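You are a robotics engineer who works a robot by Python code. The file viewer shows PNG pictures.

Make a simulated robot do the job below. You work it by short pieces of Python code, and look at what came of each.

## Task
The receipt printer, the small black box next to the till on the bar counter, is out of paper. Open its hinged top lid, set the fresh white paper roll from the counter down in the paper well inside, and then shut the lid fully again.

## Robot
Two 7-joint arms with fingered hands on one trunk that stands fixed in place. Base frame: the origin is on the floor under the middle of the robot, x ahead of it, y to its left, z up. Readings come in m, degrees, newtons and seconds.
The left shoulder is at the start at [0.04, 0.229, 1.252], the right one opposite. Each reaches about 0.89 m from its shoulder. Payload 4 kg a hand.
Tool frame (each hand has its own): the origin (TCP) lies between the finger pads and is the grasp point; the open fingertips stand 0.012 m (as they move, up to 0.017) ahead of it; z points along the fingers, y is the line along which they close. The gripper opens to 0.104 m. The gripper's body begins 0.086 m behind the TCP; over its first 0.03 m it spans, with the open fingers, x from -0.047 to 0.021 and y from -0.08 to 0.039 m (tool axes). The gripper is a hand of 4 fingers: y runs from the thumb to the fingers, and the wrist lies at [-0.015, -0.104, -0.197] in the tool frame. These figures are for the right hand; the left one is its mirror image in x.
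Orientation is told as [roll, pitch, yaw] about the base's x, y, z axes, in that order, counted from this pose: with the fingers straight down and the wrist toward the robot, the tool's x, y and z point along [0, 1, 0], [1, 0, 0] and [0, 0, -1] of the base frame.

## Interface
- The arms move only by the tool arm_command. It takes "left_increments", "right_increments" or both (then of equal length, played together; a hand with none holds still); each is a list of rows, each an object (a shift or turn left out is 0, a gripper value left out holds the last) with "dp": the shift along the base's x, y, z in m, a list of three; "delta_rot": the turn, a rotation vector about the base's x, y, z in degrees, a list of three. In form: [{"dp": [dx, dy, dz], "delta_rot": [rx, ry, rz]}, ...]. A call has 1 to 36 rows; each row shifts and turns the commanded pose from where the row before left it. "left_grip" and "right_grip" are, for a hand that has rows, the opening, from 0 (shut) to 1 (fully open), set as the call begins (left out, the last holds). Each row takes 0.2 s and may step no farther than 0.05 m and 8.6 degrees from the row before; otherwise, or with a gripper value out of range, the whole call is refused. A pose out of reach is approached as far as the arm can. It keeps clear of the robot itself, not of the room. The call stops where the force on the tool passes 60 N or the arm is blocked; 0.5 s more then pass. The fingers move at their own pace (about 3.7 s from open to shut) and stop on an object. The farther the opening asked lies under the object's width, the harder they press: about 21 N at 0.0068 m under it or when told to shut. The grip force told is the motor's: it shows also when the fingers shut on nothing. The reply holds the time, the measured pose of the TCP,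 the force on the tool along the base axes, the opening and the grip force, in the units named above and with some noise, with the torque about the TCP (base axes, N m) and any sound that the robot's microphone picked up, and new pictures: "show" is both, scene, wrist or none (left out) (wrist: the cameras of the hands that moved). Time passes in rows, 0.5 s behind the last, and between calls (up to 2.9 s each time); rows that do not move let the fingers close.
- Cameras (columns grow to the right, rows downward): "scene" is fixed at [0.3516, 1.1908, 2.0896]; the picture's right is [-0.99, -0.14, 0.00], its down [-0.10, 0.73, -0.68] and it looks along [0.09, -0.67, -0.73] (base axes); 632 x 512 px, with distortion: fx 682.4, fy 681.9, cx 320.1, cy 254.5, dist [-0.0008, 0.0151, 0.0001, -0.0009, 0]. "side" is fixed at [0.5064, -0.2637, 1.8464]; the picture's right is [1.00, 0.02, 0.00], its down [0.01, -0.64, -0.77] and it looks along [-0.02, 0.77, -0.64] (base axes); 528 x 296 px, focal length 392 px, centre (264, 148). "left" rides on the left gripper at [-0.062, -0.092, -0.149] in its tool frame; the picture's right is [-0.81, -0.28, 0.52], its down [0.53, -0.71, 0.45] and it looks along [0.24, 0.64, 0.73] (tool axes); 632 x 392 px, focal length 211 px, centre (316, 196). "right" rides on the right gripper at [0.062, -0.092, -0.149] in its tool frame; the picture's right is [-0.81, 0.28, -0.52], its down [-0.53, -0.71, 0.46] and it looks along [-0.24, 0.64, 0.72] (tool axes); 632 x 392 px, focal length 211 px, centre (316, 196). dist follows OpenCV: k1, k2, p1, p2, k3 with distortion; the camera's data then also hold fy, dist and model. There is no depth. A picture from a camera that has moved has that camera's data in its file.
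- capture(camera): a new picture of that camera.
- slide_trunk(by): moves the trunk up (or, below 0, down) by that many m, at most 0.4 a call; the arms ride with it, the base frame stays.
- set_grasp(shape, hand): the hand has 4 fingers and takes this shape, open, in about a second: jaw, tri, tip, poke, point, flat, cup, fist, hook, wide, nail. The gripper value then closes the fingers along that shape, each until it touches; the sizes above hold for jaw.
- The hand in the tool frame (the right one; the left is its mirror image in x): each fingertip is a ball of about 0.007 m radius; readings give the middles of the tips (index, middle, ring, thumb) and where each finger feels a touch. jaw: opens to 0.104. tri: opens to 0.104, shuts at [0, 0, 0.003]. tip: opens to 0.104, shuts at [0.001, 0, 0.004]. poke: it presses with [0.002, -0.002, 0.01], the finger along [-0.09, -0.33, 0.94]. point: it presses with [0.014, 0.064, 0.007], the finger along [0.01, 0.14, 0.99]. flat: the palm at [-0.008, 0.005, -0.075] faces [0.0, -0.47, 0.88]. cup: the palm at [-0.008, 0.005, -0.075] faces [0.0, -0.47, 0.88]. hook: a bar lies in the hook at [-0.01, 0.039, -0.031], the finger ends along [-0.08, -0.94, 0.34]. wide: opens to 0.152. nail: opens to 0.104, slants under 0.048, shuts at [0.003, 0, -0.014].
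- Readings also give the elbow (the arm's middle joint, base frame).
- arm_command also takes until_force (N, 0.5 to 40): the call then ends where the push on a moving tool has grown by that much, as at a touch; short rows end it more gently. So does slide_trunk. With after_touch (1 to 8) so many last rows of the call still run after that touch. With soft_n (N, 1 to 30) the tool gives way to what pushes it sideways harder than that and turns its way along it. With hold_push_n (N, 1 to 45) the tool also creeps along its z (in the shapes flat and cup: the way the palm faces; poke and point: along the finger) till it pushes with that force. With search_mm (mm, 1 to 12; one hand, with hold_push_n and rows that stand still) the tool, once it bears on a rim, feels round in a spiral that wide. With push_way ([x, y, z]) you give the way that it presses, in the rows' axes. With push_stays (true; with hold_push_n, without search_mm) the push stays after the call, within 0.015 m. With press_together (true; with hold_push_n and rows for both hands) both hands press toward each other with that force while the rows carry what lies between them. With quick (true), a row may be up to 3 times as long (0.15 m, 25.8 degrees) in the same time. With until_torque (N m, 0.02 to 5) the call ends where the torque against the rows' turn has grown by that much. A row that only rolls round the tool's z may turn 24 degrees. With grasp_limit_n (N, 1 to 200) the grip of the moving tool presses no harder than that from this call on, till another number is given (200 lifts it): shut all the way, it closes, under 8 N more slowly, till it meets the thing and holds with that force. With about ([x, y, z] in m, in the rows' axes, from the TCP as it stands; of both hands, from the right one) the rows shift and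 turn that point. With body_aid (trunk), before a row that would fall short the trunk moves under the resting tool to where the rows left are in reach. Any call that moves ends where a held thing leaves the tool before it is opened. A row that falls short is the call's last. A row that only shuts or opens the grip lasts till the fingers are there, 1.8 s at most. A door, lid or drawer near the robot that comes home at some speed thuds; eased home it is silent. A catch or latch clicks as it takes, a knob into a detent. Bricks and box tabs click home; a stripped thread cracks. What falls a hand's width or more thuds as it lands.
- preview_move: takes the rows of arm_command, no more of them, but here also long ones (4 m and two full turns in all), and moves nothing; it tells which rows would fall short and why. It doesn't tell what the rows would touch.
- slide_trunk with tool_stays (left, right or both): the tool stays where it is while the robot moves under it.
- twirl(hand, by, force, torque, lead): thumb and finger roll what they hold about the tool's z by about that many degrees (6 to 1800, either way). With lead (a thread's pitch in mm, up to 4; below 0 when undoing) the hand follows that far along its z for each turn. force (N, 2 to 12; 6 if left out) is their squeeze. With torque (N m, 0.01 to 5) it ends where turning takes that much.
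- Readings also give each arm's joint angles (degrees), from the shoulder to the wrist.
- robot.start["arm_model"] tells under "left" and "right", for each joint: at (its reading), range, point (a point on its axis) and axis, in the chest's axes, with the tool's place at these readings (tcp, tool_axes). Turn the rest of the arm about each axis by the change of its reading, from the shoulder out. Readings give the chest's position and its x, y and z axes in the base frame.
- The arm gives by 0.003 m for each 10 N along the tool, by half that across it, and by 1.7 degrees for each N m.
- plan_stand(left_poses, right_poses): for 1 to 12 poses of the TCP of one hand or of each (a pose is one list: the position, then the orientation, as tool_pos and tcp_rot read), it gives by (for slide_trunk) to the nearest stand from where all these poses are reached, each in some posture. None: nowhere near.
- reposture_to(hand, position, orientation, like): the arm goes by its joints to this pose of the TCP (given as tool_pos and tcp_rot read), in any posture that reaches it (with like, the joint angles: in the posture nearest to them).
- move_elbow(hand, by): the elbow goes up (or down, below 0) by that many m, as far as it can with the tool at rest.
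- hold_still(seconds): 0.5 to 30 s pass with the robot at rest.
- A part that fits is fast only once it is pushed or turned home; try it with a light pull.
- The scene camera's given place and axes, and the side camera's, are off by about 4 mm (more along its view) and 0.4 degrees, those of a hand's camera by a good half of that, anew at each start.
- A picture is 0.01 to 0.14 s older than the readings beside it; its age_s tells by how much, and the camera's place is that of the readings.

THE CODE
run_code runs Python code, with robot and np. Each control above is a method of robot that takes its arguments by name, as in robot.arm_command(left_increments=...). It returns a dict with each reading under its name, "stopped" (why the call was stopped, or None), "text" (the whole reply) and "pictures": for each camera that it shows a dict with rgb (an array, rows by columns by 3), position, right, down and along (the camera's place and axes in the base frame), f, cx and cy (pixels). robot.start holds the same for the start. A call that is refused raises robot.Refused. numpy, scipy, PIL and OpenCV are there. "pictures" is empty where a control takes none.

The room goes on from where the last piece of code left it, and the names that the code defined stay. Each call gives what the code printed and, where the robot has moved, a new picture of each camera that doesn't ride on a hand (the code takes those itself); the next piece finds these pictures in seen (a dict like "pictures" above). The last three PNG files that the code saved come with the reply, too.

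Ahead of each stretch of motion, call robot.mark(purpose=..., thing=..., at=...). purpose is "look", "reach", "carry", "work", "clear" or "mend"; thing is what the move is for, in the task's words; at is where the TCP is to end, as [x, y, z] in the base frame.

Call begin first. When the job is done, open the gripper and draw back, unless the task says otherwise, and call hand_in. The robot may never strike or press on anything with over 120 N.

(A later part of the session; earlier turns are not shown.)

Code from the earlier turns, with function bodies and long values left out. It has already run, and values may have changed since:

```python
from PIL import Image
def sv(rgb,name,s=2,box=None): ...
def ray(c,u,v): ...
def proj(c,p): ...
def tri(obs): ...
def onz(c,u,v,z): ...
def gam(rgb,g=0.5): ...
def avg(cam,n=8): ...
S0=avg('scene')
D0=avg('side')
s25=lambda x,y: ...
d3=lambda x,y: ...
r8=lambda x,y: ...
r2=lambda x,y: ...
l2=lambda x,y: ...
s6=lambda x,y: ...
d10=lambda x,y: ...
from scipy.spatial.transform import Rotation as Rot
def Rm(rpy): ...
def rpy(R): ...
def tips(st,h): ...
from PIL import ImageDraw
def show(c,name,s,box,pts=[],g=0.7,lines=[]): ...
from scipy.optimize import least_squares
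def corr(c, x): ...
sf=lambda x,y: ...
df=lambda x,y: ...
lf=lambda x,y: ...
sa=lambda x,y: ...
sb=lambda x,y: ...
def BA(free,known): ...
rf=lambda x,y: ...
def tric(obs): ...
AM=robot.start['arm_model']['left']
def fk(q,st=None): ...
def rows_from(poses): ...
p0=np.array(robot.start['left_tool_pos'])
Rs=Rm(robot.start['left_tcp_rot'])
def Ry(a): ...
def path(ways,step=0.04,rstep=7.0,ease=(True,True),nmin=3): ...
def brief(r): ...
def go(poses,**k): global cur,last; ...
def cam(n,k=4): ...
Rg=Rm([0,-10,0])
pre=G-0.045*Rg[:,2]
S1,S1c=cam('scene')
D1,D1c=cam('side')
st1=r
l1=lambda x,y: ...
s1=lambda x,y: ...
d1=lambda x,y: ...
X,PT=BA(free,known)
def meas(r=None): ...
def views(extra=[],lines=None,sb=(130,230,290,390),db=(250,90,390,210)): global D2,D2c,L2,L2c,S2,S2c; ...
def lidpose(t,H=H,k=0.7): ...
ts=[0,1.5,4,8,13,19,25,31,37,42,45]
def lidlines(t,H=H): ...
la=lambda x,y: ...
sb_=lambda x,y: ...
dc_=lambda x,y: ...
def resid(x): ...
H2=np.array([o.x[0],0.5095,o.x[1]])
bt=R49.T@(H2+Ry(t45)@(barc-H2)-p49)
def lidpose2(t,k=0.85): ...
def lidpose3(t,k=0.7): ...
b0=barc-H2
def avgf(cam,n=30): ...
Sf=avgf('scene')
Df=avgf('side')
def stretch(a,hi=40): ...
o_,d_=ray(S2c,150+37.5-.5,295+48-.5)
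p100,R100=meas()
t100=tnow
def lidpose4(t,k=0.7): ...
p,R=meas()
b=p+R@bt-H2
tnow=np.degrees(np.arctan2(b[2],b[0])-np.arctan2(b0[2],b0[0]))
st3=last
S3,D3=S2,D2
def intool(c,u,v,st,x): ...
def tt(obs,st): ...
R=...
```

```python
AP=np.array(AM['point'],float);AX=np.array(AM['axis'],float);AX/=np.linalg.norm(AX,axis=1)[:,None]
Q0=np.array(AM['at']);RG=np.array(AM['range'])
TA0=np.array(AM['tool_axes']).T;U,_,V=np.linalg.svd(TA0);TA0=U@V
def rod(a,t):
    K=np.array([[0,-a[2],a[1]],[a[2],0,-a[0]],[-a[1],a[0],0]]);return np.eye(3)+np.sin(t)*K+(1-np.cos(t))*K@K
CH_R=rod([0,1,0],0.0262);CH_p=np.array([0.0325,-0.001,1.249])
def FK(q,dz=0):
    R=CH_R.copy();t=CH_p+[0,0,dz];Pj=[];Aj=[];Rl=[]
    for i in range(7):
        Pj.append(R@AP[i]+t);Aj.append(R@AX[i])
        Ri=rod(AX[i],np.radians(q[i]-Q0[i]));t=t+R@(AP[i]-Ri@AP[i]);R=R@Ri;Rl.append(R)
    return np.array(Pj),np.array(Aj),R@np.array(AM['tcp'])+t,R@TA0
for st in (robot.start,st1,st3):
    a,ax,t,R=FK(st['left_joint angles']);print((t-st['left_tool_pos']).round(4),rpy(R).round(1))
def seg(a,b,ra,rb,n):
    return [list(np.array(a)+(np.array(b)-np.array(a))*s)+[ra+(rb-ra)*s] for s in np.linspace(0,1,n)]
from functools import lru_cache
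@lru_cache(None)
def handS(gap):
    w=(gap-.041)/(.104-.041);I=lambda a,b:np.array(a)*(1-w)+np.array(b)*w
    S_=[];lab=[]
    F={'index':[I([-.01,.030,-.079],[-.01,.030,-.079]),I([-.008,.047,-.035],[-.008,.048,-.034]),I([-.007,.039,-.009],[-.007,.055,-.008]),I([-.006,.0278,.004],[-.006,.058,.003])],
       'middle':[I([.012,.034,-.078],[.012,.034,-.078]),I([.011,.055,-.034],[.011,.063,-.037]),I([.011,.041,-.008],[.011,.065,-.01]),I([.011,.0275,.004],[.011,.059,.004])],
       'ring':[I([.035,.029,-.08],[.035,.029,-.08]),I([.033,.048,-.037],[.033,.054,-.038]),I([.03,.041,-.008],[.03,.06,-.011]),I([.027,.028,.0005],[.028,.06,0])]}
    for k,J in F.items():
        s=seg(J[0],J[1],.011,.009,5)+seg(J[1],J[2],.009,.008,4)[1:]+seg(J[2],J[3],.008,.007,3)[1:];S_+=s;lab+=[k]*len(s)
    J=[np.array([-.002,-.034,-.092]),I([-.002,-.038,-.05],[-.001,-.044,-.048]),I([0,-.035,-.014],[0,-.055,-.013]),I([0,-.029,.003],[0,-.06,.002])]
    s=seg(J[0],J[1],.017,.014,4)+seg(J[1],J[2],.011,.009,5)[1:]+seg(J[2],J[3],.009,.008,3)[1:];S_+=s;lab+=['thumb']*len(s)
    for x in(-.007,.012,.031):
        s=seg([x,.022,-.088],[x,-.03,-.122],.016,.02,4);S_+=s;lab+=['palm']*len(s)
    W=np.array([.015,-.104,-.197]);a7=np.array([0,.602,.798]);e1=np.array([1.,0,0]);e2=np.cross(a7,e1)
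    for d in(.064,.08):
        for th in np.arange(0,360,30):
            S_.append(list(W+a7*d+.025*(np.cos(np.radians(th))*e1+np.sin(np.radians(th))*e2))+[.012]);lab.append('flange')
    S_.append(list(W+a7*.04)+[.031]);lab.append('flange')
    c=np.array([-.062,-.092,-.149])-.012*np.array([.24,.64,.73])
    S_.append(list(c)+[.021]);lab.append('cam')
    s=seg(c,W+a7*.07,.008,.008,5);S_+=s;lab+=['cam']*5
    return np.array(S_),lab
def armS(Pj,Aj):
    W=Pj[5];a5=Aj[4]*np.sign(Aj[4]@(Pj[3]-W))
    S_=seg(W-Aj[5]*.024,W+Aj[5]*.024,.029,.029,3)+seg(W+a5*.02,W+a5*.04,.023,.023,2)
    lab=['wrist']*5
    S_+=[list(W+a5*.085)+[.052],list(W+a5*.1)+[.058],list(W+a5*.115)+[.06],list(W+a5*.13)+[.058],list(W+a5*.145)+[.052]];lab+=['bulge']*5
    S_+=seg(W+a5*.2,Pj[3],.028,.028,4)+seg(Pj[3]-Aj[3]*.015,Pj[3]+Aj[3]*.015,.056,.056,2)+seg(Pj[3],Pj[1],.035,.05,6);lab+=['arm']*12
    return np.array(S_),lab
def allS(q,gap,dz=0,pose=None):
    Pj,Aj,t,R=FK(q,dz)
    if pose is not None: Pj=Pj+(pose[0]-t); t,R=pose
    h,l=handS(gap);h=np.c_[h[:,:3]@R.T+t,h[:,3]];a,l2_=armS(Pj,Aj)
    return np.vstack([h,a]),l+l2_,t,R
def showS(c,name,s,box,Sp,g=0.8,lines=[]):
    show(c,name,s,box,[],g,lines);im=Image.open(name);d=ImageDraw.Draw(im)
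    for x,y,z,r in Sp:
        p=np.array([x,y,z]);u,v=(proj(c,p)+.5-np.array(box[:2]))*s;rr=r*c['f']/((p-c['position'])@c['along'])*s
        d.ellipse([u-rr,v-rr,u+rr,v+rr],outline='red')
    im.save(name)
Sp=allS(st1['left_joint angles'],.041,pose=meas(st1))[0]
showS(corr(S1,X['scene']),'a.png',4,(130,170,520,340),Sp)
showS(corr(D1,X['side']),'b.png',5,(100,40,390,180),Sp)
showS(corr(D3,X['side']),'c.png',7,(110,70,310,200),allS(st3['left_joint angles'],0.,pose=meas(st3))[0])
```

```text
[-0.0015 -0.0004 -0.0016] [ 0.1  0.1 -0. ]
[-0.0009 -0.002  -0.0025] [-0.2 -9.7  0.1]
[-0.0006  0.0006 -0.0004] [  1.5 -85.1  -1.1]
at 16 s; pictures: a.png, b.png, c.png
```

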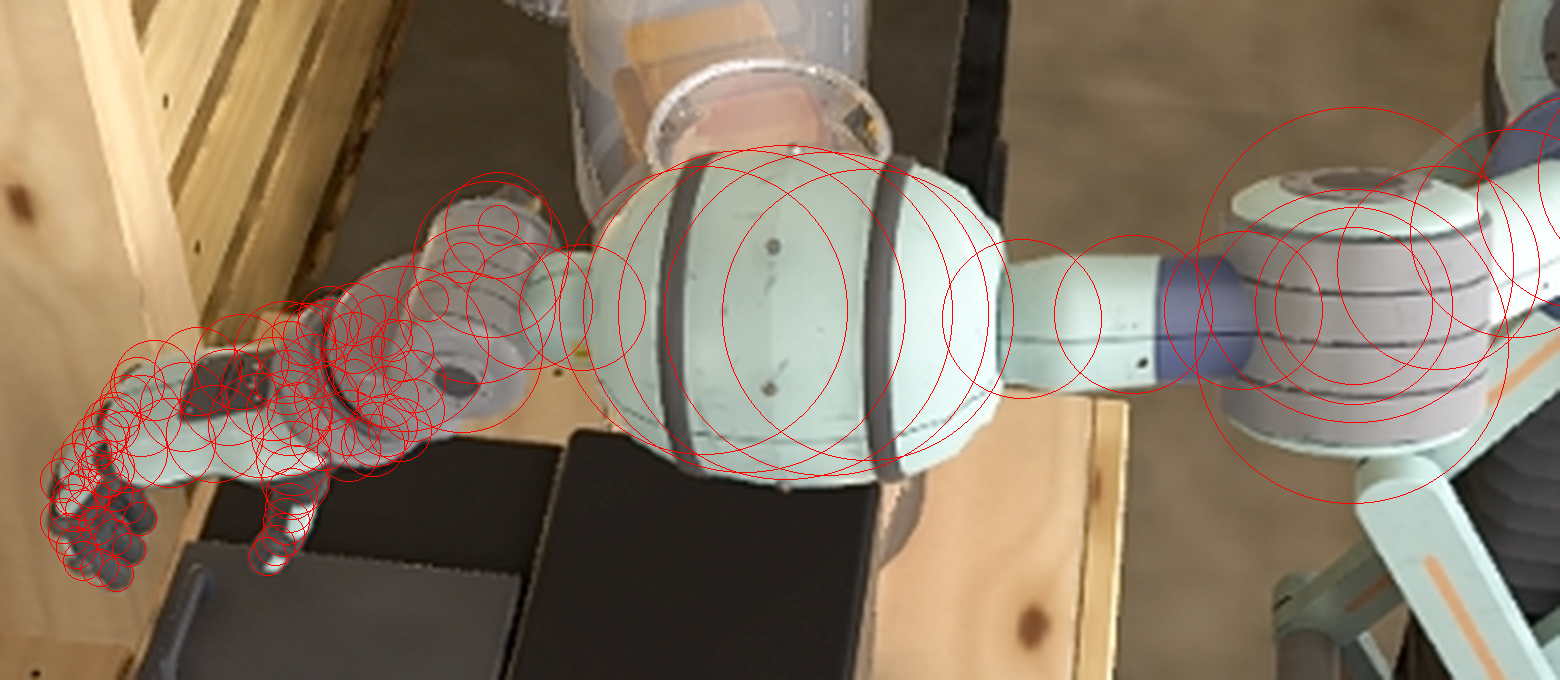

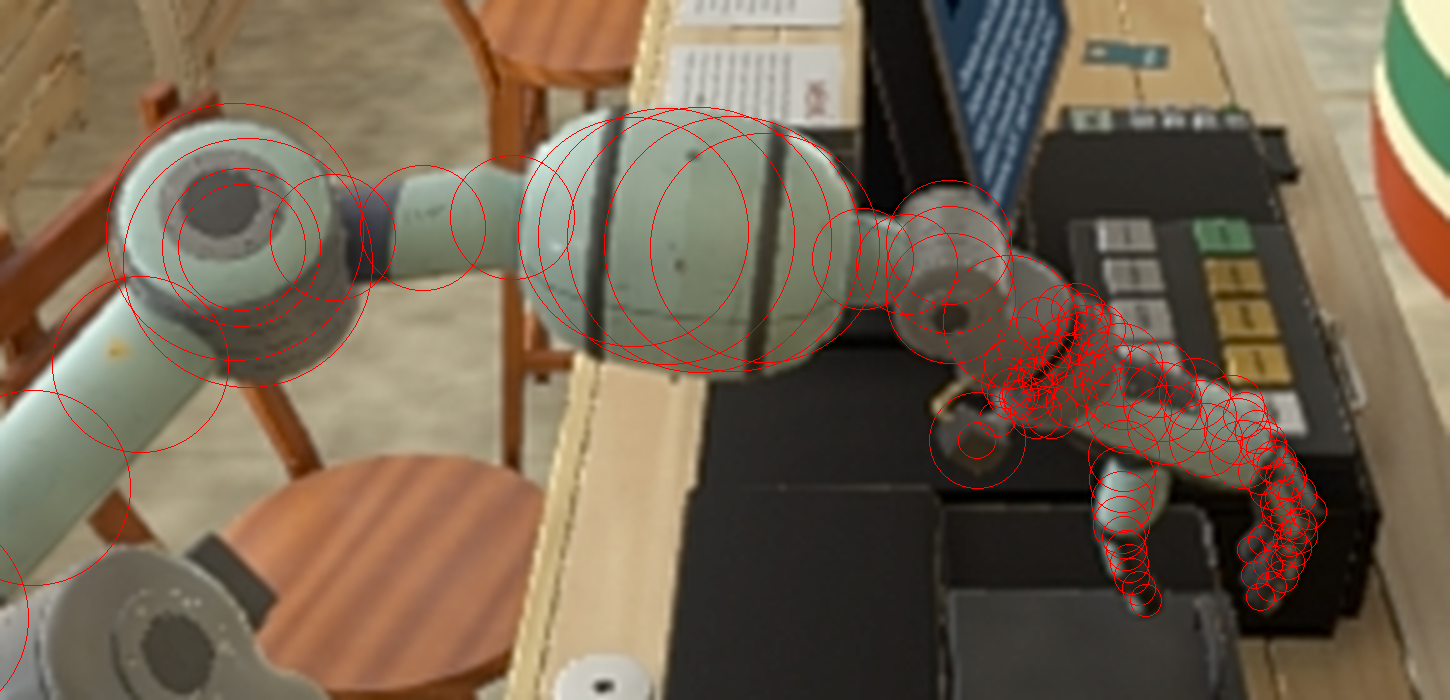

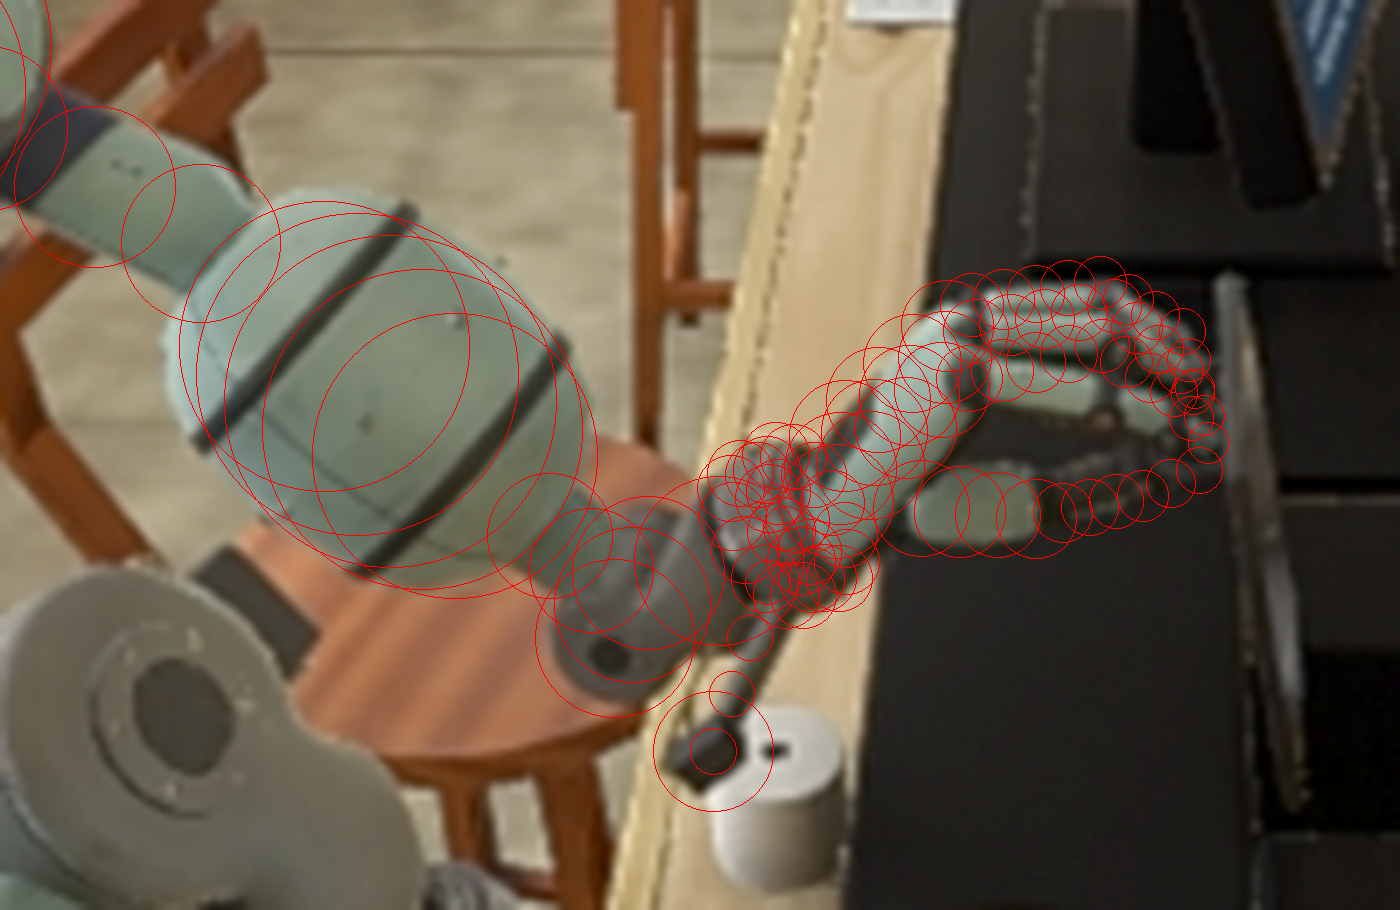

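```python
FLOOR=1.03
BX={'rear':([.413,.362,.9],[.563,.657,1.129]),'side-':([.563,.362,.9],[.718,.46,1.119]),'side+':([.563,.56,.9],[.718,.657,1.119]),
'front':([.7095,.46,.9],[.718,.56,1.119]),'floor':([.563,.46,.9],[.71,.56,FLOOR]),'sign':([.70,.28,1.46],[.8,.5,2.2]),'screen':([.47,.81,1.08],[.61,1.2,1.465]),
'till':([.41,.675,.9],[.84,1.15,1.09]),'counter':([.29,.16,.9],[.95,2.,.971]),'post':([.76,.15,.9],[.95,.42,2.])}
def sdbox(p,lo,hi):
    c=(np.array(lo)+hi)/2;h=(np.array(hi)-lo)/2;q=np.abs(p-c)-h
    return np.linalg.norm(np.maximum(q,0),axis=-1)+np.minimum(q.max(-1),0)
def sdcyl(p,c,r,z0,z1):
    q=np.stack([np.linalg.norm(p[:,:2]-c,axis=1)-r,np.abs(p[:,2]-(z0+z1)/2)-(z1-z0)/2],1)
    return np.linalg.norm(np.maximum(q,0),axis=-1)+np.minimum(q.max(-1),0)
def dists(Sp,lid=99):
    p=Sp[:,:3];D_={k:sdbox(p,*b) for k,b in BX.items()}
    pl=H2+(p-H2)@rod([0,1,0],-np.radians(lid))
    D_['lid']=sdbox(pl,[.564,.450,1.120],[.719,.570,1.1295]);D_['handle']=sdbox(pl,[.696,.476,1.129],[.705,.544,1.157])
    D_['jar']=np.minimum(sdcyl(p,[.478,.254],.095,.97,1.17),sdcyl(p,[.478,.254],.062,.97,1.232))
    return list(D_),np.array(list(D_.values()))-Sp[:,3]
def report(Sp,lab,lid=99,n=5,skip=()):
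    k,D_=dists(Sp,lid);out={}
    for i,a in enumerate(k):
        if a in skip: continue
        for j in np.where(D_[i]<0.06)[0]:
            out[(lab[j],a)]=min(out.get((lab[j],a),9),D_[i,j])
    return ' '.join(f'{a}/{b}:{v*1000:.0f}' for (a,b),v in sorted(out.items(),key=lambda x:x[1])[:n])
def swivel(Pj):
    s,e,w=Pj[1],Pj[3],Pj[5];u=(w-s)/np.linalg.norm(w-s);up=np.array([0,0,1.])-u*u[2];up/=np.linalg.norm(up);lf_=np.cross(up,u)
    return np.degrees(np.arctan2((e-s)@lf_,(e-s)@up))
def IK(p,R,sw,dz=0,q0=None):
    q0=np.array(st1['left_joint angles'] if q0 is None else q0,float)
    def f(q):
        Pj,Aj,t,Rt=FK(q,dz);E=Rt@R.T
        return np.r_[(t-p)*1000,np.array([E[2,1]-E[1,2],E[0,2]-E[2,0],E[1,0]-E[0,1]])*100,(swivel(Pj)-sw)*.1]
    o=least_squares(f,np.clip(q0,RG[:,0]+2.1,RG[:,1]-2.1),bounds=(RG[:,0]+2,RG[:,1]-2),max_nfev=40)
    return o.x,np.linalg.norm(o.fun[:6]),sw+o.fun[6]*10
for st in (robot.start,st1,st3): print('swivel',swivel(FK(st['left_joint angles'])[0]))
for q in ([-51.3,128.2,34.5,65.4,121.2,-32.4,-.9],[-18.0,136.5,-13.9,97.6,123.5,23.2,12.1]): print(swivel(FK(q)[0]))
# hand only: best place for each orientation
res_=[]
h,hl_=handS(.072)
for ro in(0,10,20,30,40):
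  for pi in(-10,0,10,20):
    for ya in(0,15,30,45,60):
        R=Rm([ro,pi,ya]);best=(-9,)
        hs=h[:,:3]@R.T
        for x in np.arange(.62,.67,.005):
            for y in np.arange(.497,.526,.004):
                d=dists(np.c_[hs+[x,y,1.077],h[:,3]])[1].min()
                if d>best[0]: best=(d,x,y)
        res_.append((ro,pi,ya)+best)
for ro,pi,ya,d,x,y in res_:
    if d>0.002:
        s=f'{ro} {pi} {ya} hand {d*1000:.0f} at {x:.3f} {y:.3f} |'
        for sw in(10,35,60):
            q,e,sw2=IK(np.array([x,y,1.077]),Rm([ro,pi,ya]),sw)
            Pj,Aj,_,_=FK(q);a,l=armS(Pj,Aj)
            s+=f' sw{sw2:.0f} e{e:.0f} '+report(a,l,n=1)
        print(s)
```

```text
swivel 104.0521593560478
swivel 60.233794506667294
swivel 48.009339313544025
58.449204984834736
34.11385716495057
0 20 0 hand 8 at 0.625 0.497 | sw26 e0 bulge/lid:-6 sw35 e0 bulge/lid:-7 sw60 e0 bulge/lid:-12
0 20 15 hand 5 at 0.625 0.497 | sw26 e0 bulge/lid:-3 sw35 e0 wrist/lid:-4 sw60 e0 wrist/lid:-11
10 10 30 hand 3 at 0.635 0.497 | sw32 e0 wrist/lid:-8 sw35 e0 wrist/lid:-9 sw60 e0 wrist/lid:-17
10 20 0 hand 8 at 0.625 0.501 | sw29 e0 bulge/lid:-4 sw35 e0 bulge/lid:-5 sw60 e0 bulge/lid:-11
10 20 15 hand 11 at 0.625 0.497 | sw31 e0 bulge/lid:-7 sw35 e0 bulge/lid:-8 sw60 e0 bulge/lid:-16
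20 10 15 hand 3 at 0.635 0.501 | sw33 e0 wrist/lid:-3 sw35 e0 wrist/lid:-4 sw60 e0 wrist/lid:-13
20 20 0 hand 7 at 0.625 0.513 | sw31 e0 wrist/lid:-8 sw35 e0 wrist/lid:-8 sw60 e0 wrist/lid:-16
20 20 15 hand 9 at 0.625 0.505 | sw35 e0 bulge/lid:-15 sw35 e0 bulge/lid:-15 sw60 e0 bulge/lid:-25
20 20 30 hand 2 at 0.620 0.501 | sw38 e0 bulge/lid:-19 sw38 e0 bulge/lid:-19 sw59 e0 bulge/lid:-32
30 10 15 hand 4 at 0.630 0.513 | sw34 e0 bulge/lid:-0 sw35 e0 bulge/lid:-0 sw60 e0 bulge/lid:-9
30 20 0 hand 4 at 0.625 0.525 | sw32 e0 wrist/lid:-11 sw35 e0 wrist/lid:-12 sw60 e0 wrist/lid:-20
30 20 15 hand 6 at 0.620 0.509 | sw37 e0 bulge/lid:-12 sw37 e0 bulge/lid:-12 sw60 e0 bulge/lid:-25
at 16 s; pictures: none, as the robot has not moved
```

```python
from scipy.optimize import minimize
import time
def opt(q0,dz0,ztcp=1.08,dzb=(-0.2,0.05),gap=.07,wh=1.5,swfix=None,pmax=35):
    def cons(x):
        Sp,lab,t,R=allS(x[:7]*10,gap,x[7]/100);k,D_=dists(Sp)
        d=D_.min(0);d[:41]*=wh
        rc=[t[1]-.46-.0295,.56-.0295-t[1],.7095-.0295-t[0],t[0]-.58-.0295]
        return np.r_[d*1000-x[8],np.array(rc)*1000*wh*1.3-x[8],(np.sin(np.radians(pmax))-abs(R[2,1]))*100]
    def eq(x):
        Pj,_,t,_=FK(x[:7]*10,x[7]/100)
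        return [(t[2]-ztcp)*1000]+([] if swfix is None else [swivel(Pj)-swfix])
    o=minimize(lambda x:-x[8],np.r_[np.array(q0)/10,dz0*100,0],method='SLSQP',bounds=[((a+6)/10,(b-6)/10) for a,b in RG]+[(dzb[0]*100,dzb[1]*100),(-50,50)],constraints=[{'type':'ineq','fun':cons},{'type':'eq','fun':eq}],options={'maxiter':60})
    q=o.x[:7]*10;dz=o.x[7]/100;Sp,lab,t,R=allS(q,gap,dz)
    print(f'{o.x[8]:.1f}',o.success,'dz',round(dz,3),'p',t.round(3),'rpy',rpy(R).round(0),'sw',round(swivel(FK(q,dz)[0])),'q',q.round(0),'W',FK(q,dz)[0][5].round(3),report(Sp,lab,n=6))
    return q,dz
t0=time.time()
for r_,sw,dz in [([0,20,0],30,.05),([-15,20,0],50,.05),([-20,10,-20],70,.05),([30,10,15],30,.05),([35,0,30],30,0.),([35,0,30],170,0.05),([20,10,50],30,0.05),([0,15,90],30,0.05),([0,15,-60],70,0.05)]:
    q,e,_=IK(np.array([.63,.51,1.08]),Rm(r_),sw,dz);opt(q,dz)
print(time.time()-t0)
```

```text
3.8 True dz 0.05 p [0.615 0.491 1.08 ] rpy [ 6. 22. -1.] sw 34 q [-57. 141.  17.  63. 137. -48.  -8.] W [0.592 0.486 1.303] thumb/rear:3 thumb/lid:3 bulge/lid:4 wrist/lid:4 index/side-:5 flange/lid:9
3.8 True dz 0.05 p [0.615 0.491 1.08 ] rpy [ 6. 22. -1.] sw 34 q [-57. 141.  17.  63. 137. -48.  -8.] W [0.592 0.486 1.303] thumb/lid:3 thumb/rear:3 bulge/lid:4 wrist/lid:4 index/side-:5 flange/lid:9
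3.8 True dz 0.05 p [0.615 0.491 1.08 ] rpy [ 6. 22. -1.] sw 34 q [-57. 141.  17.  63. 137. -48.  -8.] W [0.592 0.486 1.303] thumb/lid:3 thumb/rear:3 bulge/lid:4 wrist/lid:4 index/side-:5 flange/lid:9
3.7 True dz 0.05 p [0.627 0.493 1.08 ] rpy [22. 14. 10.] sw 39 q [-55. 141.  21.  75.  99. -46.  29.] W [0.582 0.424 1.288] index/side-:2 thumb/side-:2 flange/lid:4 wrist/lid:4 bulge/lid:4 middle/front:9
8.4 True dz -0.2 p [0.63  0.515 1.08 ] rpy [36. 11. 13.] sw 60 q [-45. 141.  43.  62.  87. -79.  11.] W [0.586 0.398 1.265] thumb/side-:6 index/side-:6 ring/side+:6 middle/front:6 palm/side-:8 bulge/lid:8
-12.4 True dz 0.05 p [0.603 0.504 1.08 ] rpy [12. -1. 50.] sw 58 q [-60. 129.  39.  84.  70. -69.  84.] W [0.554 0.406 1.275] flange/lid:-12 palm/lid:-10 ring/side+:-8 thumb/side-:-5 thumb/lid:-4 middle/side+:-0
-11.8 True dz 0.032 p [0.672 0.502 1.08 ] rpy [-12. -22.  47.] sw 57 q [-60. 124.  35.  92.  34. -51. 118.] W [0.516 0.417 1.217] flange/lid:-12 cam/lid:-11 palm/lid:-10 thumb/side-:-7 ring/side+:-4 index/front:-1
-17.5 True dz 0.049 p [0.619 0.529 1.08 ] rpy [ 45.  17. -49.] sw 24 q [-42. 140.  -6.  92. 157.   2. -89.] W [0.486 0.486 1.255] palm/lid:-17 flange/lid:-14 index/side-:-12 thumb/lid:-12 thumb/side+:-9 thumb/rear:-8
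-0.9 True dz -0.176 p [0.641 0.516 1.08 ] rpy [-22. -11. -17.] sw 73 q [-60. 129.  53.  29. 158. -77. -39.] W [0.537 0.641 1.234] flange/lid:-1 thumb/side+:-1 ring/side+:-1 ring/front:3 middle/front:3 cam/lid:6
1.9234485626220703
at 16 s; pictures: none, as the robot has not moved
```

```python
for dzb in [(0,0.001),(-0.3,0.05)]:
  print(dzb)
  for r_,sw in [([0,20,0],0),([25,15,15],-10),([35,10,15],-30),([20,15,25],-50)]:
    for q0 in ([130,15,-85,65,-90,60,-180+30],[130,15,-85,65,120,-60,0],[130,15,-85,65,-150,-60,0],[130,15,-85,65,0,60,160]):
        q,e,_=IK(np.array([.63,.51,1.08]),Rm(r_),sw,0,q0)
        if e<5: opt(q,0,dzb=dzb)
print('same branch')
for dz in (0,-.05,-.1,-.15,-.25,-.3):
    q,e,_=IK(np.array([.63,.51,1.08]),Rm([35,10,15]),40,dz);opt(q,dz,dzb=(dz,dz+.001))
```

```text
(0, 0.001)
-4.1 True dz 0.001 p [0.607 0.487 1.08 ] rpy [ 4. 22. 18.] sw 58 q [ 123.   48. -141.   65.  111.  -65.   22.] W [0.587 0.481 1.303] wrist/lid:-4 thumb/rear:-3 thumb/lid:-2 bulge/handle:-2 bulge/lid:-2 flange/lid:2
-50.0 False dz 0.0 p [0.59  0.585 1.097] rpy [162.  -4. -52.] sw 52 q [  53.   40. -104.   11.  -88. -104.   81.] W [0.475 0.61  0.907] flange/rear:-80 bulge/counter:-68 flange/counter:-63 palm/rear:-59 bulge/rear:-58 cam/rear:-58
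-50.0 False dz 0.0 p [0.606 0.628 1.058] rpy [125.  36. -81.] sw -51 q [ 55.  53. -23.   8. -39.  92. -64.] W [0.415 0.743 1.038] cam/till:-100 flange/till:-67 palm/rear:-62 ring/rear:-51 index/side+:-46 wrist/till:-38
-12.6 True dz 0.0 p [0.685 0.507 1.08 ] rpy [  3. -13.  48.] sw 59 q [ 117.   47. -136.   76. -120.   63.  -91.] W [0.585 0.399 1.249] index/front:-8 thumb/side-:-8 middle/front:-8 ring/side+:-8 bulge/lid:-6 bulge/handle:-4
-12.6 True dz 0.0 p [0.685 0.507 1.08 ] rpy [  3. -13.  48.] sw 59 q [ 117.   47. -136.   76.   60.  -62.   89.] W [0.585 0.399 1.249] ring/side+:-8 middle/front:-8 thumb/side-:-8 index/front:-8 bulge/lid:-6 bulge/handle:-3
-50.0 False dz 0.0 p [0.624 0.558 1.089] rpy [180.   7.  -6.] sw 71 q [ 52.  47. -87.  36. -97. -84.  16.] W [0.496 0.555 0.906] bulge/rear:-69 bulge/counter:-67 flange/rear:-66 flange/counter:-66 wrist/rear:-53 wrist/counter:-53
-50.0 False dz 0.0 p [0.615 0.668 1.481] rpy [ 87.  27. -77.] sw -58 q [ -48.  131.   90.    8.  124.  -82. -166.] W [0.406 0.702 1.553] cam/screen:58
-4.1 True dz 0.001 p [0.607 0.487 1.08 ] rpy [ 3. 23. 33.] sw 58 q [ 123.   48. -141.   65.  -71.   67. -142.] W [0.587 0.481 1.303] wrist/lid:-4 thumb/side-:-3 bulge/handle:-2 bulge/lid:-2 flange/lid:-1 thumb/lid:1
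-4.1 False dz 0.001 p [0.607 0.487 1.08 ] rpy [ 4. 22. 19.] sw 58 q [ 123.   48. -141.   65.  111.  -65.   24.] W [0.587 0.481 1.303] wrist/lid:-4 thumb/rear:-2 bulge/handle:-2 bulge/lid:-2 thumb/lid:-2 flange/lid:2
-50.0 False dz 0.0 p [0.611 0.595 1.083] rpy [-117.  -23.   47.] sw -68 q [  49.   44.  -38.    8. -158.  -80.  -44.] W [0.449 0.667 0.947] wrist/counter:-61 ring/side+:-42 flange/rear:-40 bulge/counter:-40 wrist/till:-39 wrist/rear:-36
-41.4 True dz 0.001 p [0.636 0.503 1.08 ] rpy [  89.   24. -121.] sw 78 q [ 78.  58. -93.  30.  -7.  92. -33.] W [0.514 0.681 1.138] flange/rear:-41 palm/rear:-40 cam/till:-31 thumb/side+:-28 ring/rear:-28 bulge/rear:-27
4.0 True dz 0.0 p [0.633 0.521 1.08 ] rpy [41.  8. 11.] sw 56 q [ 121.   46. -141.   80. -115.   66. -144.] W [0.577 0.389 1.251] ring/side+:3 middle/front:3 thumb/side-:3 index/side-:3 palm/side-:4 bulge/lid:4
4.0 True dz 0.0 p [0.633 0.521 1.08 ] rpy [41.  8. 11.] sw 56 q [ 121.   46. -141.   80.   65.  -66.   36.] W [0.577 0.389 1.251] middle/front:3 index/side-:3 thumb/side-:3 ring/side+:3 palm/side-:4 bulge/lid:4
-50.0 False dz 0.0 p [0.623 0.557 1.089] rpy [179.   7. -16.] sw 67 q [  53.   45.  -91.   27. -100.  -89.   30.] W [0.495 0.573 0.906] bulge/rear:-71 bulge/counter:-67 flange/rear:-66 flange/counter:-66 wrist/rear:-53 wrist/counter:-53
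-12.2 False dz 0.0 p [0.642 0.51  1.08 ] rpy [-15.  -6.  11.] sw 73 q [ -60.  112.   49.   77.  -74.   34. -163.] W [0.507 0.55  1.254] flange/lid:-12 wrist/handle:-11 ring/side+:-8 cam/lid:-7 palm/lid:-2 thumb/lid:2
(-0.3, 0.05)
-1.1 True dz 0.05 p [0.609 0.489 1.08 ] rpy [ 4. 22. 19.] sw 55 q [ 117.   49. -141.   64.  110.  -60.   25.] W [0.589 0.483 1.303] wrist/lid:-1 thumb/rear:-1 thumb/lid:0 bulge/lid:0 flange/lid:4 bulge/handle:4
-50.0 False dz -0.023 p [0.512 0.573 1.103] rpy [156. -17. -49.] sw 59 q [  54.   68.  -99.   71.  -91. -105.   55.] W [0.408 0.548 0.906] palm/rear:-89 thumb/rear:-83 ring/rear:-81 flange/rear:-68 middle/rear:-60 flange/counter:-60
-50.0 False dz -0.225 p [0.561 0.567 0.948] rpy [ 27. -36. -79.] sw 66 q [ 111.   67. -131.   36.   10.   91.   61.] W [0.45  0.741 1.035] palm/rear:-72 wrist/till:-69 flange/till:-63 index/rear:-59 thumb/rear:-50 thumb/counter:-42
-12.6 True dz 0.013 p [0.685 0.507 1.08 ] rpy [  3. -13.  48.] sw 55 q [ 118.   45. -141.   76. -118.   60.  -89.] W [0.585 0.399 1.249] middle/front:-8 thumb/side-:-8 ring/side+:-8 index/front:-8 bulge/lid:-6 bulge/handle:-1
-12.6 True dz 0.013 p [0.685 0.507 1.08 ] rpy [  3. -13.  48.] sw 54 q [ 118.   45. -141.   76.   62.  -60.   91.] W [0.585 0.399 1.249] thumb/side-:-8 index/front:-8 middle/front:-8 ring/side+:-8 bulge/lid:-6 bulge/handle:-1
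-50.0 False dz -0.007 p [0.618 0.561 1.08 ] rpy [-177.    8.    1.] sw 53 q [  59.   49. -110.   39.  -79.  -89.    8.] W [0.487 0.556 0.899] bulge/counter:-66 bulge/rear:-66 flange/rear:-60 flange/counter:-58 cam/rear:-53 cam/counter:-50
-50.0 False dz -0.239 p [0.479 0.623 1.071] rpy [-18.  -3.  20.] sw 141 q [  77.   76.  -22.   73. -104.   98. -166.] W [0.347 0.653 1.248] thumb/rear:-34 index/rear:-33 middle/rear:-18 ring/till:-9 ring/rear:-2 palm/rear:8
-1.1 True dz 0.05 p [0.609 0.489 1.08 ] rpy [ 3. 23. 32.] sw 55 q [ 117.   49. -141.   64.  -71.   62. -142.] W [0.589 0.483 1.303] wrist/lid:-1 thumb/side-:-1 bulge/lid:0 flange/lid:1 thumb/lid:3 ring/side+:3
-1.1 True dz 0.05 p [0.609 0.489 1.08 ] rpy [ 4. 22. 20.] sw 55 q [ 117.   49. -141.   64.  110.  -60.   25.] W [0.589 0.483 1.303] wrist/lid:-1 thumb/rear:-1 thumb/lid:0 bulge/lid:0 flange/lid:4 bulge/handle:4
-50.0 False dz -0.036 p [0.623 0.599 1.078] rpy [-112.  -33.   51.] sw -68 q [  53.   46.  -41.    8. -158.  -80.  -54.] W [0.461 0.679 0.947] wrist/counter:-60 wrist/till:-50 bulge/counter:-45 bulge/rear:-43 cam/rear:-37 thumb/side+:-33
-3.4 False dz -0.048 p [0.679 0.519 1.08 ] rpy [  47.   34. -129.] sw 115 q [ 88.  51. -62.  34. -76.  92.   8.] W [0.578 0.609 1.258] flange/lid:-4 bulge/handle:-3 thumb/side+:-3 palm/lid:-2 thumb/front:-2 ring/side-:-2
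0.6 True dz 0.05 p [0.623 0.493 1.08 ] rpy [24. 13. 11.] sw 56 q [ 119.   48. -141.   77.  -99.   57. -148.] W [0.576 0.415 1.285] index/side-:0 thumb/side-:0 flange/lid:1 bulge/lid:1 wrist/lid:3 thumb/lid:7
0.6 True dz 0.05 p [0.623 0.493 1.08 ] rpy [24. 13. 11.] sw 56 q [ 119.   48. -141.   77.   81.  -57.   32.] W [0.576 0.415 1.285] index/side-:0 thumb/side-:0 flange/lid:1 bulge/lid:1 wrist/lid:4 thumb/lid:7
-50.0 False dz 0.032 p [0.626 0.569 1.08 ] rpy [179.  11.  -5.] sw -114 q [ 50.  35. -91.  10. -95. -86.  30.] W [0.486 0.564 0.905] bulge/rear:-68 bulge/counter:-67 flange/rear:-63 flange/counter:-63 wrist/rear:-52 wrist/counter:-52
-50.0 False dz 0.048 p [0.552 0.429 1.099] rpy [ 18.   9. -16.] sw 91 q [  91.   73.  -89.  106. -113.   68. -166.] W [0.468 0.404 1.305] middle/side-:-33 thumb/rear:-33 index/side-:-33 ring/side-:-25 palm/lid:8 cam/jar:14
same branch
4.9 True dz 0.0 p [0.633 0.513 1.08 ] rpy [37.  9. 11.] sw 42 q [-52. 141.  24.  79.  79. -56.  37.] W [0.578 0.394 1.261] middle/front:3 thumb/side-:3 index/side-:3 flange/lid:5 bulge/lid:5 palm/side-:7
5.9 True dz -0.05 p [0.632 0.518 1.08 ] rpy [39.  9. 12.] sw 45 q [-49. 141.  26.  77.  81. -61.  31.] W [0.581 0.392 1.258] middle/front:4 thumb/side-:4 index/side-:4 ring/side+:4 palm/side-:5 bulge/lid:6
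6.9 True dz -0.1 p [0.631 0.517 1.08 ] rpy [38. 10. 13.] sw 48 q [-45. 141.  29.  74.  86. -65.  24.] W [0.583 0.394 1.261] index/side-:5 thumb/side-:5 ring/side+:5 middle/front:5 palm/side-:6 bulge/lid:7
7.8 True dz -0.15 p [0.63  0.516 1.08 ] rpy [37. 11. 13.] sw 53 q [-44. 141.  34.  69.  88. -71.  18.] W [0.585 0.396 1.263] middle/front:5 ring/side+:5 thumb/side-:5 index/side-:5 palm/side-:7 bulge/lid:8
8.4 True dz -0.249 p [0.63  0.515 1.08 ] rpy [36. 11. 13.] sw 74 q [-50. 141.  60.  54.  78. -88.   3.] W [0.586 0.398 1.265] index/side-:6 thumb/side-:6 middle/front:6 ring/side+:6 palm/side-:8 bulge/lid:8
-9.4 True dz -0.299 p [0.607 0.486 1.08 ] rpy [26. 12. 13.] sw 100 q [ -56.  141.   90.   48.   65. -103.   -0.] W [0.56  0.399 1.281] flange/lid:-9 thumb/side-:-6 thumb/rear:-6 index/side-:-6 thumb/lid:-5 wrist/lid:1
at 16 s; pictures: none, as the robot has not moved
```

```python
Sc=corr(S0,X['scene']);Dc=corr(D0,X['side'])
o_,d_=ray(Dc,*d3(1000,724)[1:]);print('seam -y',o_+d_*(0.362-o_[1])/d_[1])
o_,d_=ray(Dc,*d3(1000,762)[1:]);print('foot -y',o_+d_*(0.362-o_[1])/d_[1])
o_,d_=ray(Sc,*sa(780,861)[1:]);print('seam +y',o_+d_*(0.658-o_[1])/d_[1])
handS_jaw=handS
@lru_cache(None)
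def handS_tri(gap):
    h,l=handS_jaw(gap);h=h.copy()
    J=[[.035,.029,-.08],[.033,.012,-.037],[.03,-.015,-.042],[.03,-.02,-.058]]
    h[20:30]=seg(J[0],J[1],.011,.009,5)+seg(J[1],J[2],.009,.008,4)[1:]+seg(J[2],J[3],.008,.007,3)[1:]
    return h,l
handS=handS_tri
for z in(1.077,1.09):
  for sw in(None,50,58,66):
    q,e,_=IK(np.array([.63,.51,1.08]),Rm([35,10,15]),50,0);opt(q,0,ztcp=z,dzb=(0,.001),swfix=sw,gap=.068)
ROLL=np.array([0.3635,0.592,1.028])
h,l=handS(.085)
for ya in(-40,-50,-60,-70,-80,-90):
    R=Rm([40,8,ya]);p=ROLL+[0,0,-.011];q,e,sw=IK(p,R,60)
    print(ya,report(np.c_[h[:,:3]@R.T+p,h[:,3]],l,n=3),q.round(0),round(e,1),round(sw))
def track(q,poses,dz=0,W=np.ones(7)):
    q=np.array(q,float);out=[]
    for p,R in poses:
        for it in range(6):
            Pj,Aj,t,Rt=FK(q,dz);e=np.r_[p-t,Rot.from_matrix(R@Rt.T).as_rotvec()]
            J=np.vstack([np.cross(Aj,t-Pj).T,Aj.T]);Jw=J*W
            q=np.clip(q+np.degrees(Jw.T@np.linalg.solve(Jw@J.T+1e-6*np.eye(6),e))*(.4 if it<3 else 1),RG[:,0]+2,RG[:,1]-2)
        out.append(q.copy())
    return out
print(track(robot.start['left_joint angles'],path([(p0,Rs),(np.array([0.60,0.48,1.28]),Rm([0,-8,0])),(pre,Rg)]))[-1].round(0),st1['left_joint angles'])
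print(track([-51.4,128.1,34.6,65.5,121.2,-32.4,-1.1],[lidpose(t) for t in ts])[-1].round(0),[-18.0,136.5,-13.9,97.6,123.5,23.2,12.1])
print(track([-18.0,136.5,-13.9,97.6,123.5,23.2,12.1],[lidpose2(t) for t in range(49,90,4)])[-1].round(0),[-3.1,121.2,-29.9,115.2,120.9,64.5,-8.7])
```

```text
seam -y [0.67382682 0.362      1.03111218]
foot -y [0.68002103 0.362      0.97800575]
seam +y [0.43702917 0.658      1.03315702]
5.1 True dz 0.0 p [0.633 0.528 1.077] rpy [43.  7. 15.] sw 43 q [-55. 141.  26.  79.  71. -60.  42.] W [0.581 0.387 1.243] thumb/side-:3 palm/side-:3 middle/front:3 middle/side+:4 bulge/lid:5 flange/lid:5
4.4 True dz 0.0 p [0.631 0.528 1.077] rpy [43.  7. 15.] sw 50 q [-58. 137.  34.  79.  67. -65.  40.] W [0.58  0.386 1.242] thumb/side-:3 palm/side-:3 middle/side+:4 flange/lid:4 bulge/lid:4 middle/front:5
2.5 True dz 0.0 p [0.635 0.519 1.077] rpy [39.  8. 11.] sw 58 q [-60. 133.  42.  80.  65. -65.  35.] W [0.576 0.393 1.252] index/side-:2 middle/front:2 thumb/side-:2 flange/lid:2 bulge/lid:2 palm/side-:3
-5.1 True dz 0.0 p [0.623 0.488 1.077] rpy [22. 11.  9.] sw 66 q [-60. 127.  49.  79.  79. -64.  29.] W [0.567 0.419 1.282] flange/lid:-5 wrist/lid:-4 thumb/side-:-3 index/side-:-3 bulge/handle:0 bulge/lid:5
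10.4 True dz 0.0 p [0.629 0.522 1.09 ] rpy [45.  9. 15.] sw 45 q [-55. 141.  28.  79.  71. -64.  39.] W [0.583 0.377 1.254] middle/front:7 index/side-:7 thumb/side-:7 palm/side-:9 flange/lid:10 bulge/lid:10
9.5 True dz 0.0 p [0.629 0.521 1.09 ] rpy [45.  8. 14.] sw 50 q [-57. 138.  34.  80.  67. -67.  38.] W [0.581 0.376 1.253] middle/front:6 thumb/side-:6 index/side-:6 palm/side-:9 flange/lid:9 bulge/lid:9
8.3 True dz 0.0 p [0.63  0.518 1.09 ] rpy [44.  8. 12.] sw 58 q [-60. 134.  42.  81.  63. -70.  35.] W [0.577 0.378 1.256] thumb/side-:6 index/side-:6 middle/front:6 flange/lid:8 bulge/lid:8 palm/side-:10
3.3 True dz 0.0 p [0.635 0.491 1.09 ] rpy [25.  9.  8.] sw 66 q [-60. 129.  49.  79.  76. -64.  29.] W [0.572 0.411 1.289] index/side-:2 middle/front:2 thumb/side-:3 bulge/lid:3 flange/lid:3 bulge/handle:5
-40 middle/rear:-5 index/rear:8 ring/rear:23 [-64.  57.  66. 122.  72. -49. -53.] 0.0 100
-50 middle/rear:2 index/rear:14 index/counter:26 [-64.  57.  67. 118.  85. -50. -72.] 0.0 101
-60 middle/rear:8 index/rear:21 index/counter:26 [-64.  58.  68. 113.  98. -53. -90.] 0.0 101
-70 middle/rear:15 index/counter:26 index/rear:29 [ -64.   59.   68.  107.  108.  -58. -105.] 0.1 100
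-80 middle/rear:23 index/counter:26 ring/rear:36 [-15. 106. -10.  77. 121. -80.  58.] 0.0 60
-90 index/counter:26 middle/rear:32 middle/counter:36 [-33. 103.   6.  64. 133. -86.  35.] 0.0 60
[-46. 129.  33.  66. 123. -37.  -1.] [-45.3, 128.3, 33.2, 67.2, 120.7, -36.8, 0.9]
[-28. 101.  32.  98.  52. -18.  49.] [-18.0, 136.5, -13.9, 97.6, 123.5, 23.2, 12.1]
[ -5. 122. -29. 114. 121.  66.  -7.] [-3.1, 121.2, -29.9, 115.2, 120.9, 64.5, -8.7]
at 16 s; pictures: none, as the robot has not moved
```

```python
FLOOR=1.032;BX['floor']=([.563,.46,.9],[.71,.56,FLOOR])
for dz in(0,-.08,-.15,-.2):
  for sw in(None,60,70,80):
    q,e,_=IK(np.array([.63,.51,1.08]),Rm([38,10,15]),55,dz);opt(q,dz,ztcp=1.079,dzb=(dz,dz+.0005),swfix=sw,gap=.068)
print('jar2',tric([s25(773,323),r2(592,452),l2(1003,95)]),'jar3',tric([s25(690,180),r2(785,480)]))
```

```text
5.7 True dz 0.0 p [0.633 0.528 1.079] rpy [43.  7. 14.] sw 43 q [-55. 141.  26.  79.  71. -61.  41.] W [0.581 0.386 1.245] thumb/side-:4 palm/side-:4 middle/front:4 middle/side+:5 bulge/lid:6 flange/lid:6
2.6 True dz 0.0 p [0.635 0.511 1.079] rpy [36.  8. 10.] sw 60 q [-60. 132.  44.  80.  67. -65.  34.] W [0.574 0.395 1.26 ] middle/front:2 thumb/side-:2 index/side-:2 bulge/lid:3 flange/lid:3 bulge/handle:5
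-15.7 True dz 0.0 p [0.603 0.481 1.079] rpy [29.  8.  8.] sw 70 q [-60. 123.  52.  91.  66. -69.  36.] W [0.536 0.39  1.272] thumb/lid:-10 index/side-:-10 thumb/side-:-10 thumb/rear:-10 flange/lid:-9 middle/side-:5
-18.3 False dz 0.0 p [0.616 0.501 1.079] rpy [ -9. -13.   9.] sw 80 q [-60. 103.  53.  92.  79. -33.  33.] W [0.465 0.522 1.243] palm/lid:-18 thumb/rear:-12 thumb/lid:-12 flange/lid:2 ring/lid:7 ring/rear:9
7.3 True dz -0.08 p [0.631 0.527 1.079] rpy [42.  9. 15.] sw 47 q [-48. 141.  29.  76.  79. -66.  30.] W [0.585 0.389 1.249] thumb/side-:5 palm/side-:5 middle/front:5 middle/side+:5 bulge/lid:7 flange/lid:7
6.2 True dz -0.08 p [0.632 0.527 1.079] rpy [43.  8. 15.] sw 60 q [-54. 135.  43.  77.  68. -74.  28.] W [0.583 0.387 1.246] middle/front:4 thumb/side-:4 palm/side-:4 middle/side+:5 bulge/lid:6 flange/lid:6
5.0 True dz -0.08 p [0.633 0.525 1.079] rpy [42.  8. 13.] sw 70 q [-60. 130.  56.  77.  62. -78.  25.] W [0.58  0.388 1.248] thumb/side-:3 palm/side-:3 middle/front:3 flange/lid:5 bulge/handle:5 index/side-:5
-13.0 True dz -0.08 p [0.658 0.509 1.079] rpy [ 38. -14. -14.] sw 80 q [-59. 111.  58.  96.  45. -47.  26.] W [0.493 0.439 1.214] flange/lid:-13 cam/rear:-13 palm/lid:-7 index/side-:-3 middle/front:-2 thumb/lid:-1
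8.6 True dz -0.15 p [0.63  0.526 1.079] rpy [41. 10. 15.] sw 53 q [-45. 141.  35.  70.  83. -73.  20.] W [0.587 0.392 1.253] thumb/side-:6 middle/front:6 middle/side+:6 palm/side-:6 flange/lid:9 bulge/lid:9
7.9 True dz -0.15 p [0.63  0.526 1.079] rpy [42.  9. 15.] sw 60 q [-48. 138.  43.  70.  76. -77.  19.] W [0.586 0.39  1.251] middle/front:5 thumb/side-:5 palm/side-:5 middle/side+:5 bulge/lid:8 flange/lid:8
7.2 True dz -0.15 p [0.631 0.527 1.079] rpy [42.  9. 15.] sw 70 q [-54. 134.  55.  71.  68. -82.  18.] W [0.585 0.389 1.249] middle/front:5 thumb/side-:5 palm/side-:5 middle/side+:5 flange/lid:7 bulge/lid:7
5.8 True dz -0.15 p [0.632 0.52  1.079] rpy [39.  9. 12.] sw 80 q [-60. 131.  68.  71.  64. -86.  14.] W [0.581 0.393 1.256] middle/front:4 index/side-:4 thumb/side-:4 palm/side-:4 bulge/lid:6 flange/lid:6
9.2 True dz -0.2 p [0.629 0.525 1.079] rpy [41. 10. 15.] sw 60 q [-46. 141.  43.  63.  82. -80.  12.] W [0.589 0.393 1.255] middle/side+:6 palm/side-:6 middle/front:6 thumb/side-:6 bulge/lid:9 flange/lid:9
9.2 True dz -0.2 p [0.629 0.525 1.079] rpy [41. 10. 15.] sw 60 q [-46. 141.  43.  63.  82. -80.  12.] W [0.589 0.393 1.255] middle/side+:6 middle/front:6 palm/side-:6 thumb/side-:6 bulge/lid:9 flange/lid:9
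8.3 True dz -0.2 p [0.63  0.526 1.079] rpy [41.  9. 15.] sw 70 q [-51. 137.  55.  64.  72. -85.  12.] W [0.587 0.391 1.252] middle/side+:6 palm/side-:6 middle/front:6 thumb/side-:6 flange/lid:8 bulge/lid:8
7.6 True dz -0.2 p [0.631 0.527 1.079] rpy [42.  9. 15.] sw 80 q [-57. 135.  68.  65.  63. -89.  10.] W [0.585 0.39  1.25 ] thumb/side-:5 middle/front:5 palm/side-:5 middle/side+:5 bulge/lid:8 flange/lid:8
jar2 (array([0.5387, 0.0191, 1.2205]), [0.002, 0.0023, 0.0013]) jar3 (array([ 0.655 , -0.2168,  1.1997]), [0.0043, 0.0043])
at 16 s; pictures: none, as the robot has not moved
```

```python
pL,RL=meas(st3)
barL=pL+RL@bt
def about_bar(a,back):
    R=Ry(a)@RL;return (barL-R@bt-back*R[:,2],R)
rel=[about_bar(0,0),about_bar(3,0),about_bar(6,0.0005),about_bar(8,0.0015),about_bar(8,0.003),about_bar(8,0.005),about_bar(8,0.008),about_bar(7,0.015)]
Rpick=Rm([41,5,-75])
xh=Rpick[:,0].copy();xh[2]=0;xh/=np.linalg.norm(xh)
Gp=ROLL+[0,0,-0.0095]-0.003*xh
above=Gp+[-0.008,0,0.205]
ways=[rel[-1],(np.array([0.47,0.51,1.258]),Rm([0,-68,-3])),(np.array([0.41,0.55,1.245]),Rm([8,-22,-22])),(above,Rpick)]
pp=rel+path(ways,rstep=8.0)[1:]
print(len(pp))
qs=track(st3['left_joint angles'],pp)
handS=handS_jaw
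for i in range(0,len(pp),2):
    Sp,lab,t,R=allS(qs[i],.05);print(i,qs[i].round(0),np.linalg.norm(t-pp[i][0]).round(3),report(Sp,lab,n=2))
print(qs[-1].round(0))
print(robot.preview_move(left_increments=rows_from(pp))['text'])
q=track(qs[-1],[(above-[0,0,z],Rpick) for z in np.linspace(.15,.205,5)],dz=-.15)[-1];print(q.round(0),FK(q,-.15)[0][[3,5]])
```

```text
28
0 [ -2. 116. -33. 116. 115.  75. -12.] 0.0 middle/lid:-2 index/lid:-2
2 [ -4. 110. -29. 114. 111.  78. -14.] 0.0 middle/lid:2 index/lid:2
4 [ -5. 108. -29. 113. 109.  79. -14.] 0.0 middle/lid:5 index/lid:5
6 [ -4. 109. -30. 114. 110.  81. -14.] 0.0 middle/lid:10 index/lid:10
8 [ -1. 115. -36. 117. 112.  82. -11.] 0.0 middle/handle:15 index/handle:15
10 [  3. 128. -47. 123. 114.  76.  -1.] 0.0 middle/handle:21 index/handle:21
12 [  5. 141. -54. 124. 109.  66.  13.] 0.0 middle/handle:34 index/handle:35
14 [  6. 145. -55. 120.  95.  53.  30.] 0.019 ring/handle:39 middle/handle:41
16 [  9. 145. -54. 114.  71.  43.  51.] 0.033 ring/handle:46 middle/handle:48
18 [  9. 145. -53. 106.  48.  45.  63.] 0.03 
20 [ 13. 145. -53. 103.  35.  49.  58.] 0.011 
22 [ 16. 145. -54. 101.  26.  53.  48.] 0.0 
24 [ 18. 144. -54. 101.  19.  55.  38.] 0.0 
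26 [ 21. 142. -55. 100.  14.  57.  29.] 0.0 
[ 22. 142. -55. 100.  13.  57.  27.]
every row is in reach
left fingertips at the last pose, as now bent (base frame): [[0.352, 0.588, 1.215], [0.363, 0.593, 1.227], [0.374, 0.589, 1.24], [0.353, 0.596, 1.223]]
[ 23. 137. -58. 103.  11.  51.  22.] [[-0.01656042  0.48112021  1.32313282]
 [ 0.21510716  0.64802965  1.18566528]]
at 16 s; pictures: scene, side
```

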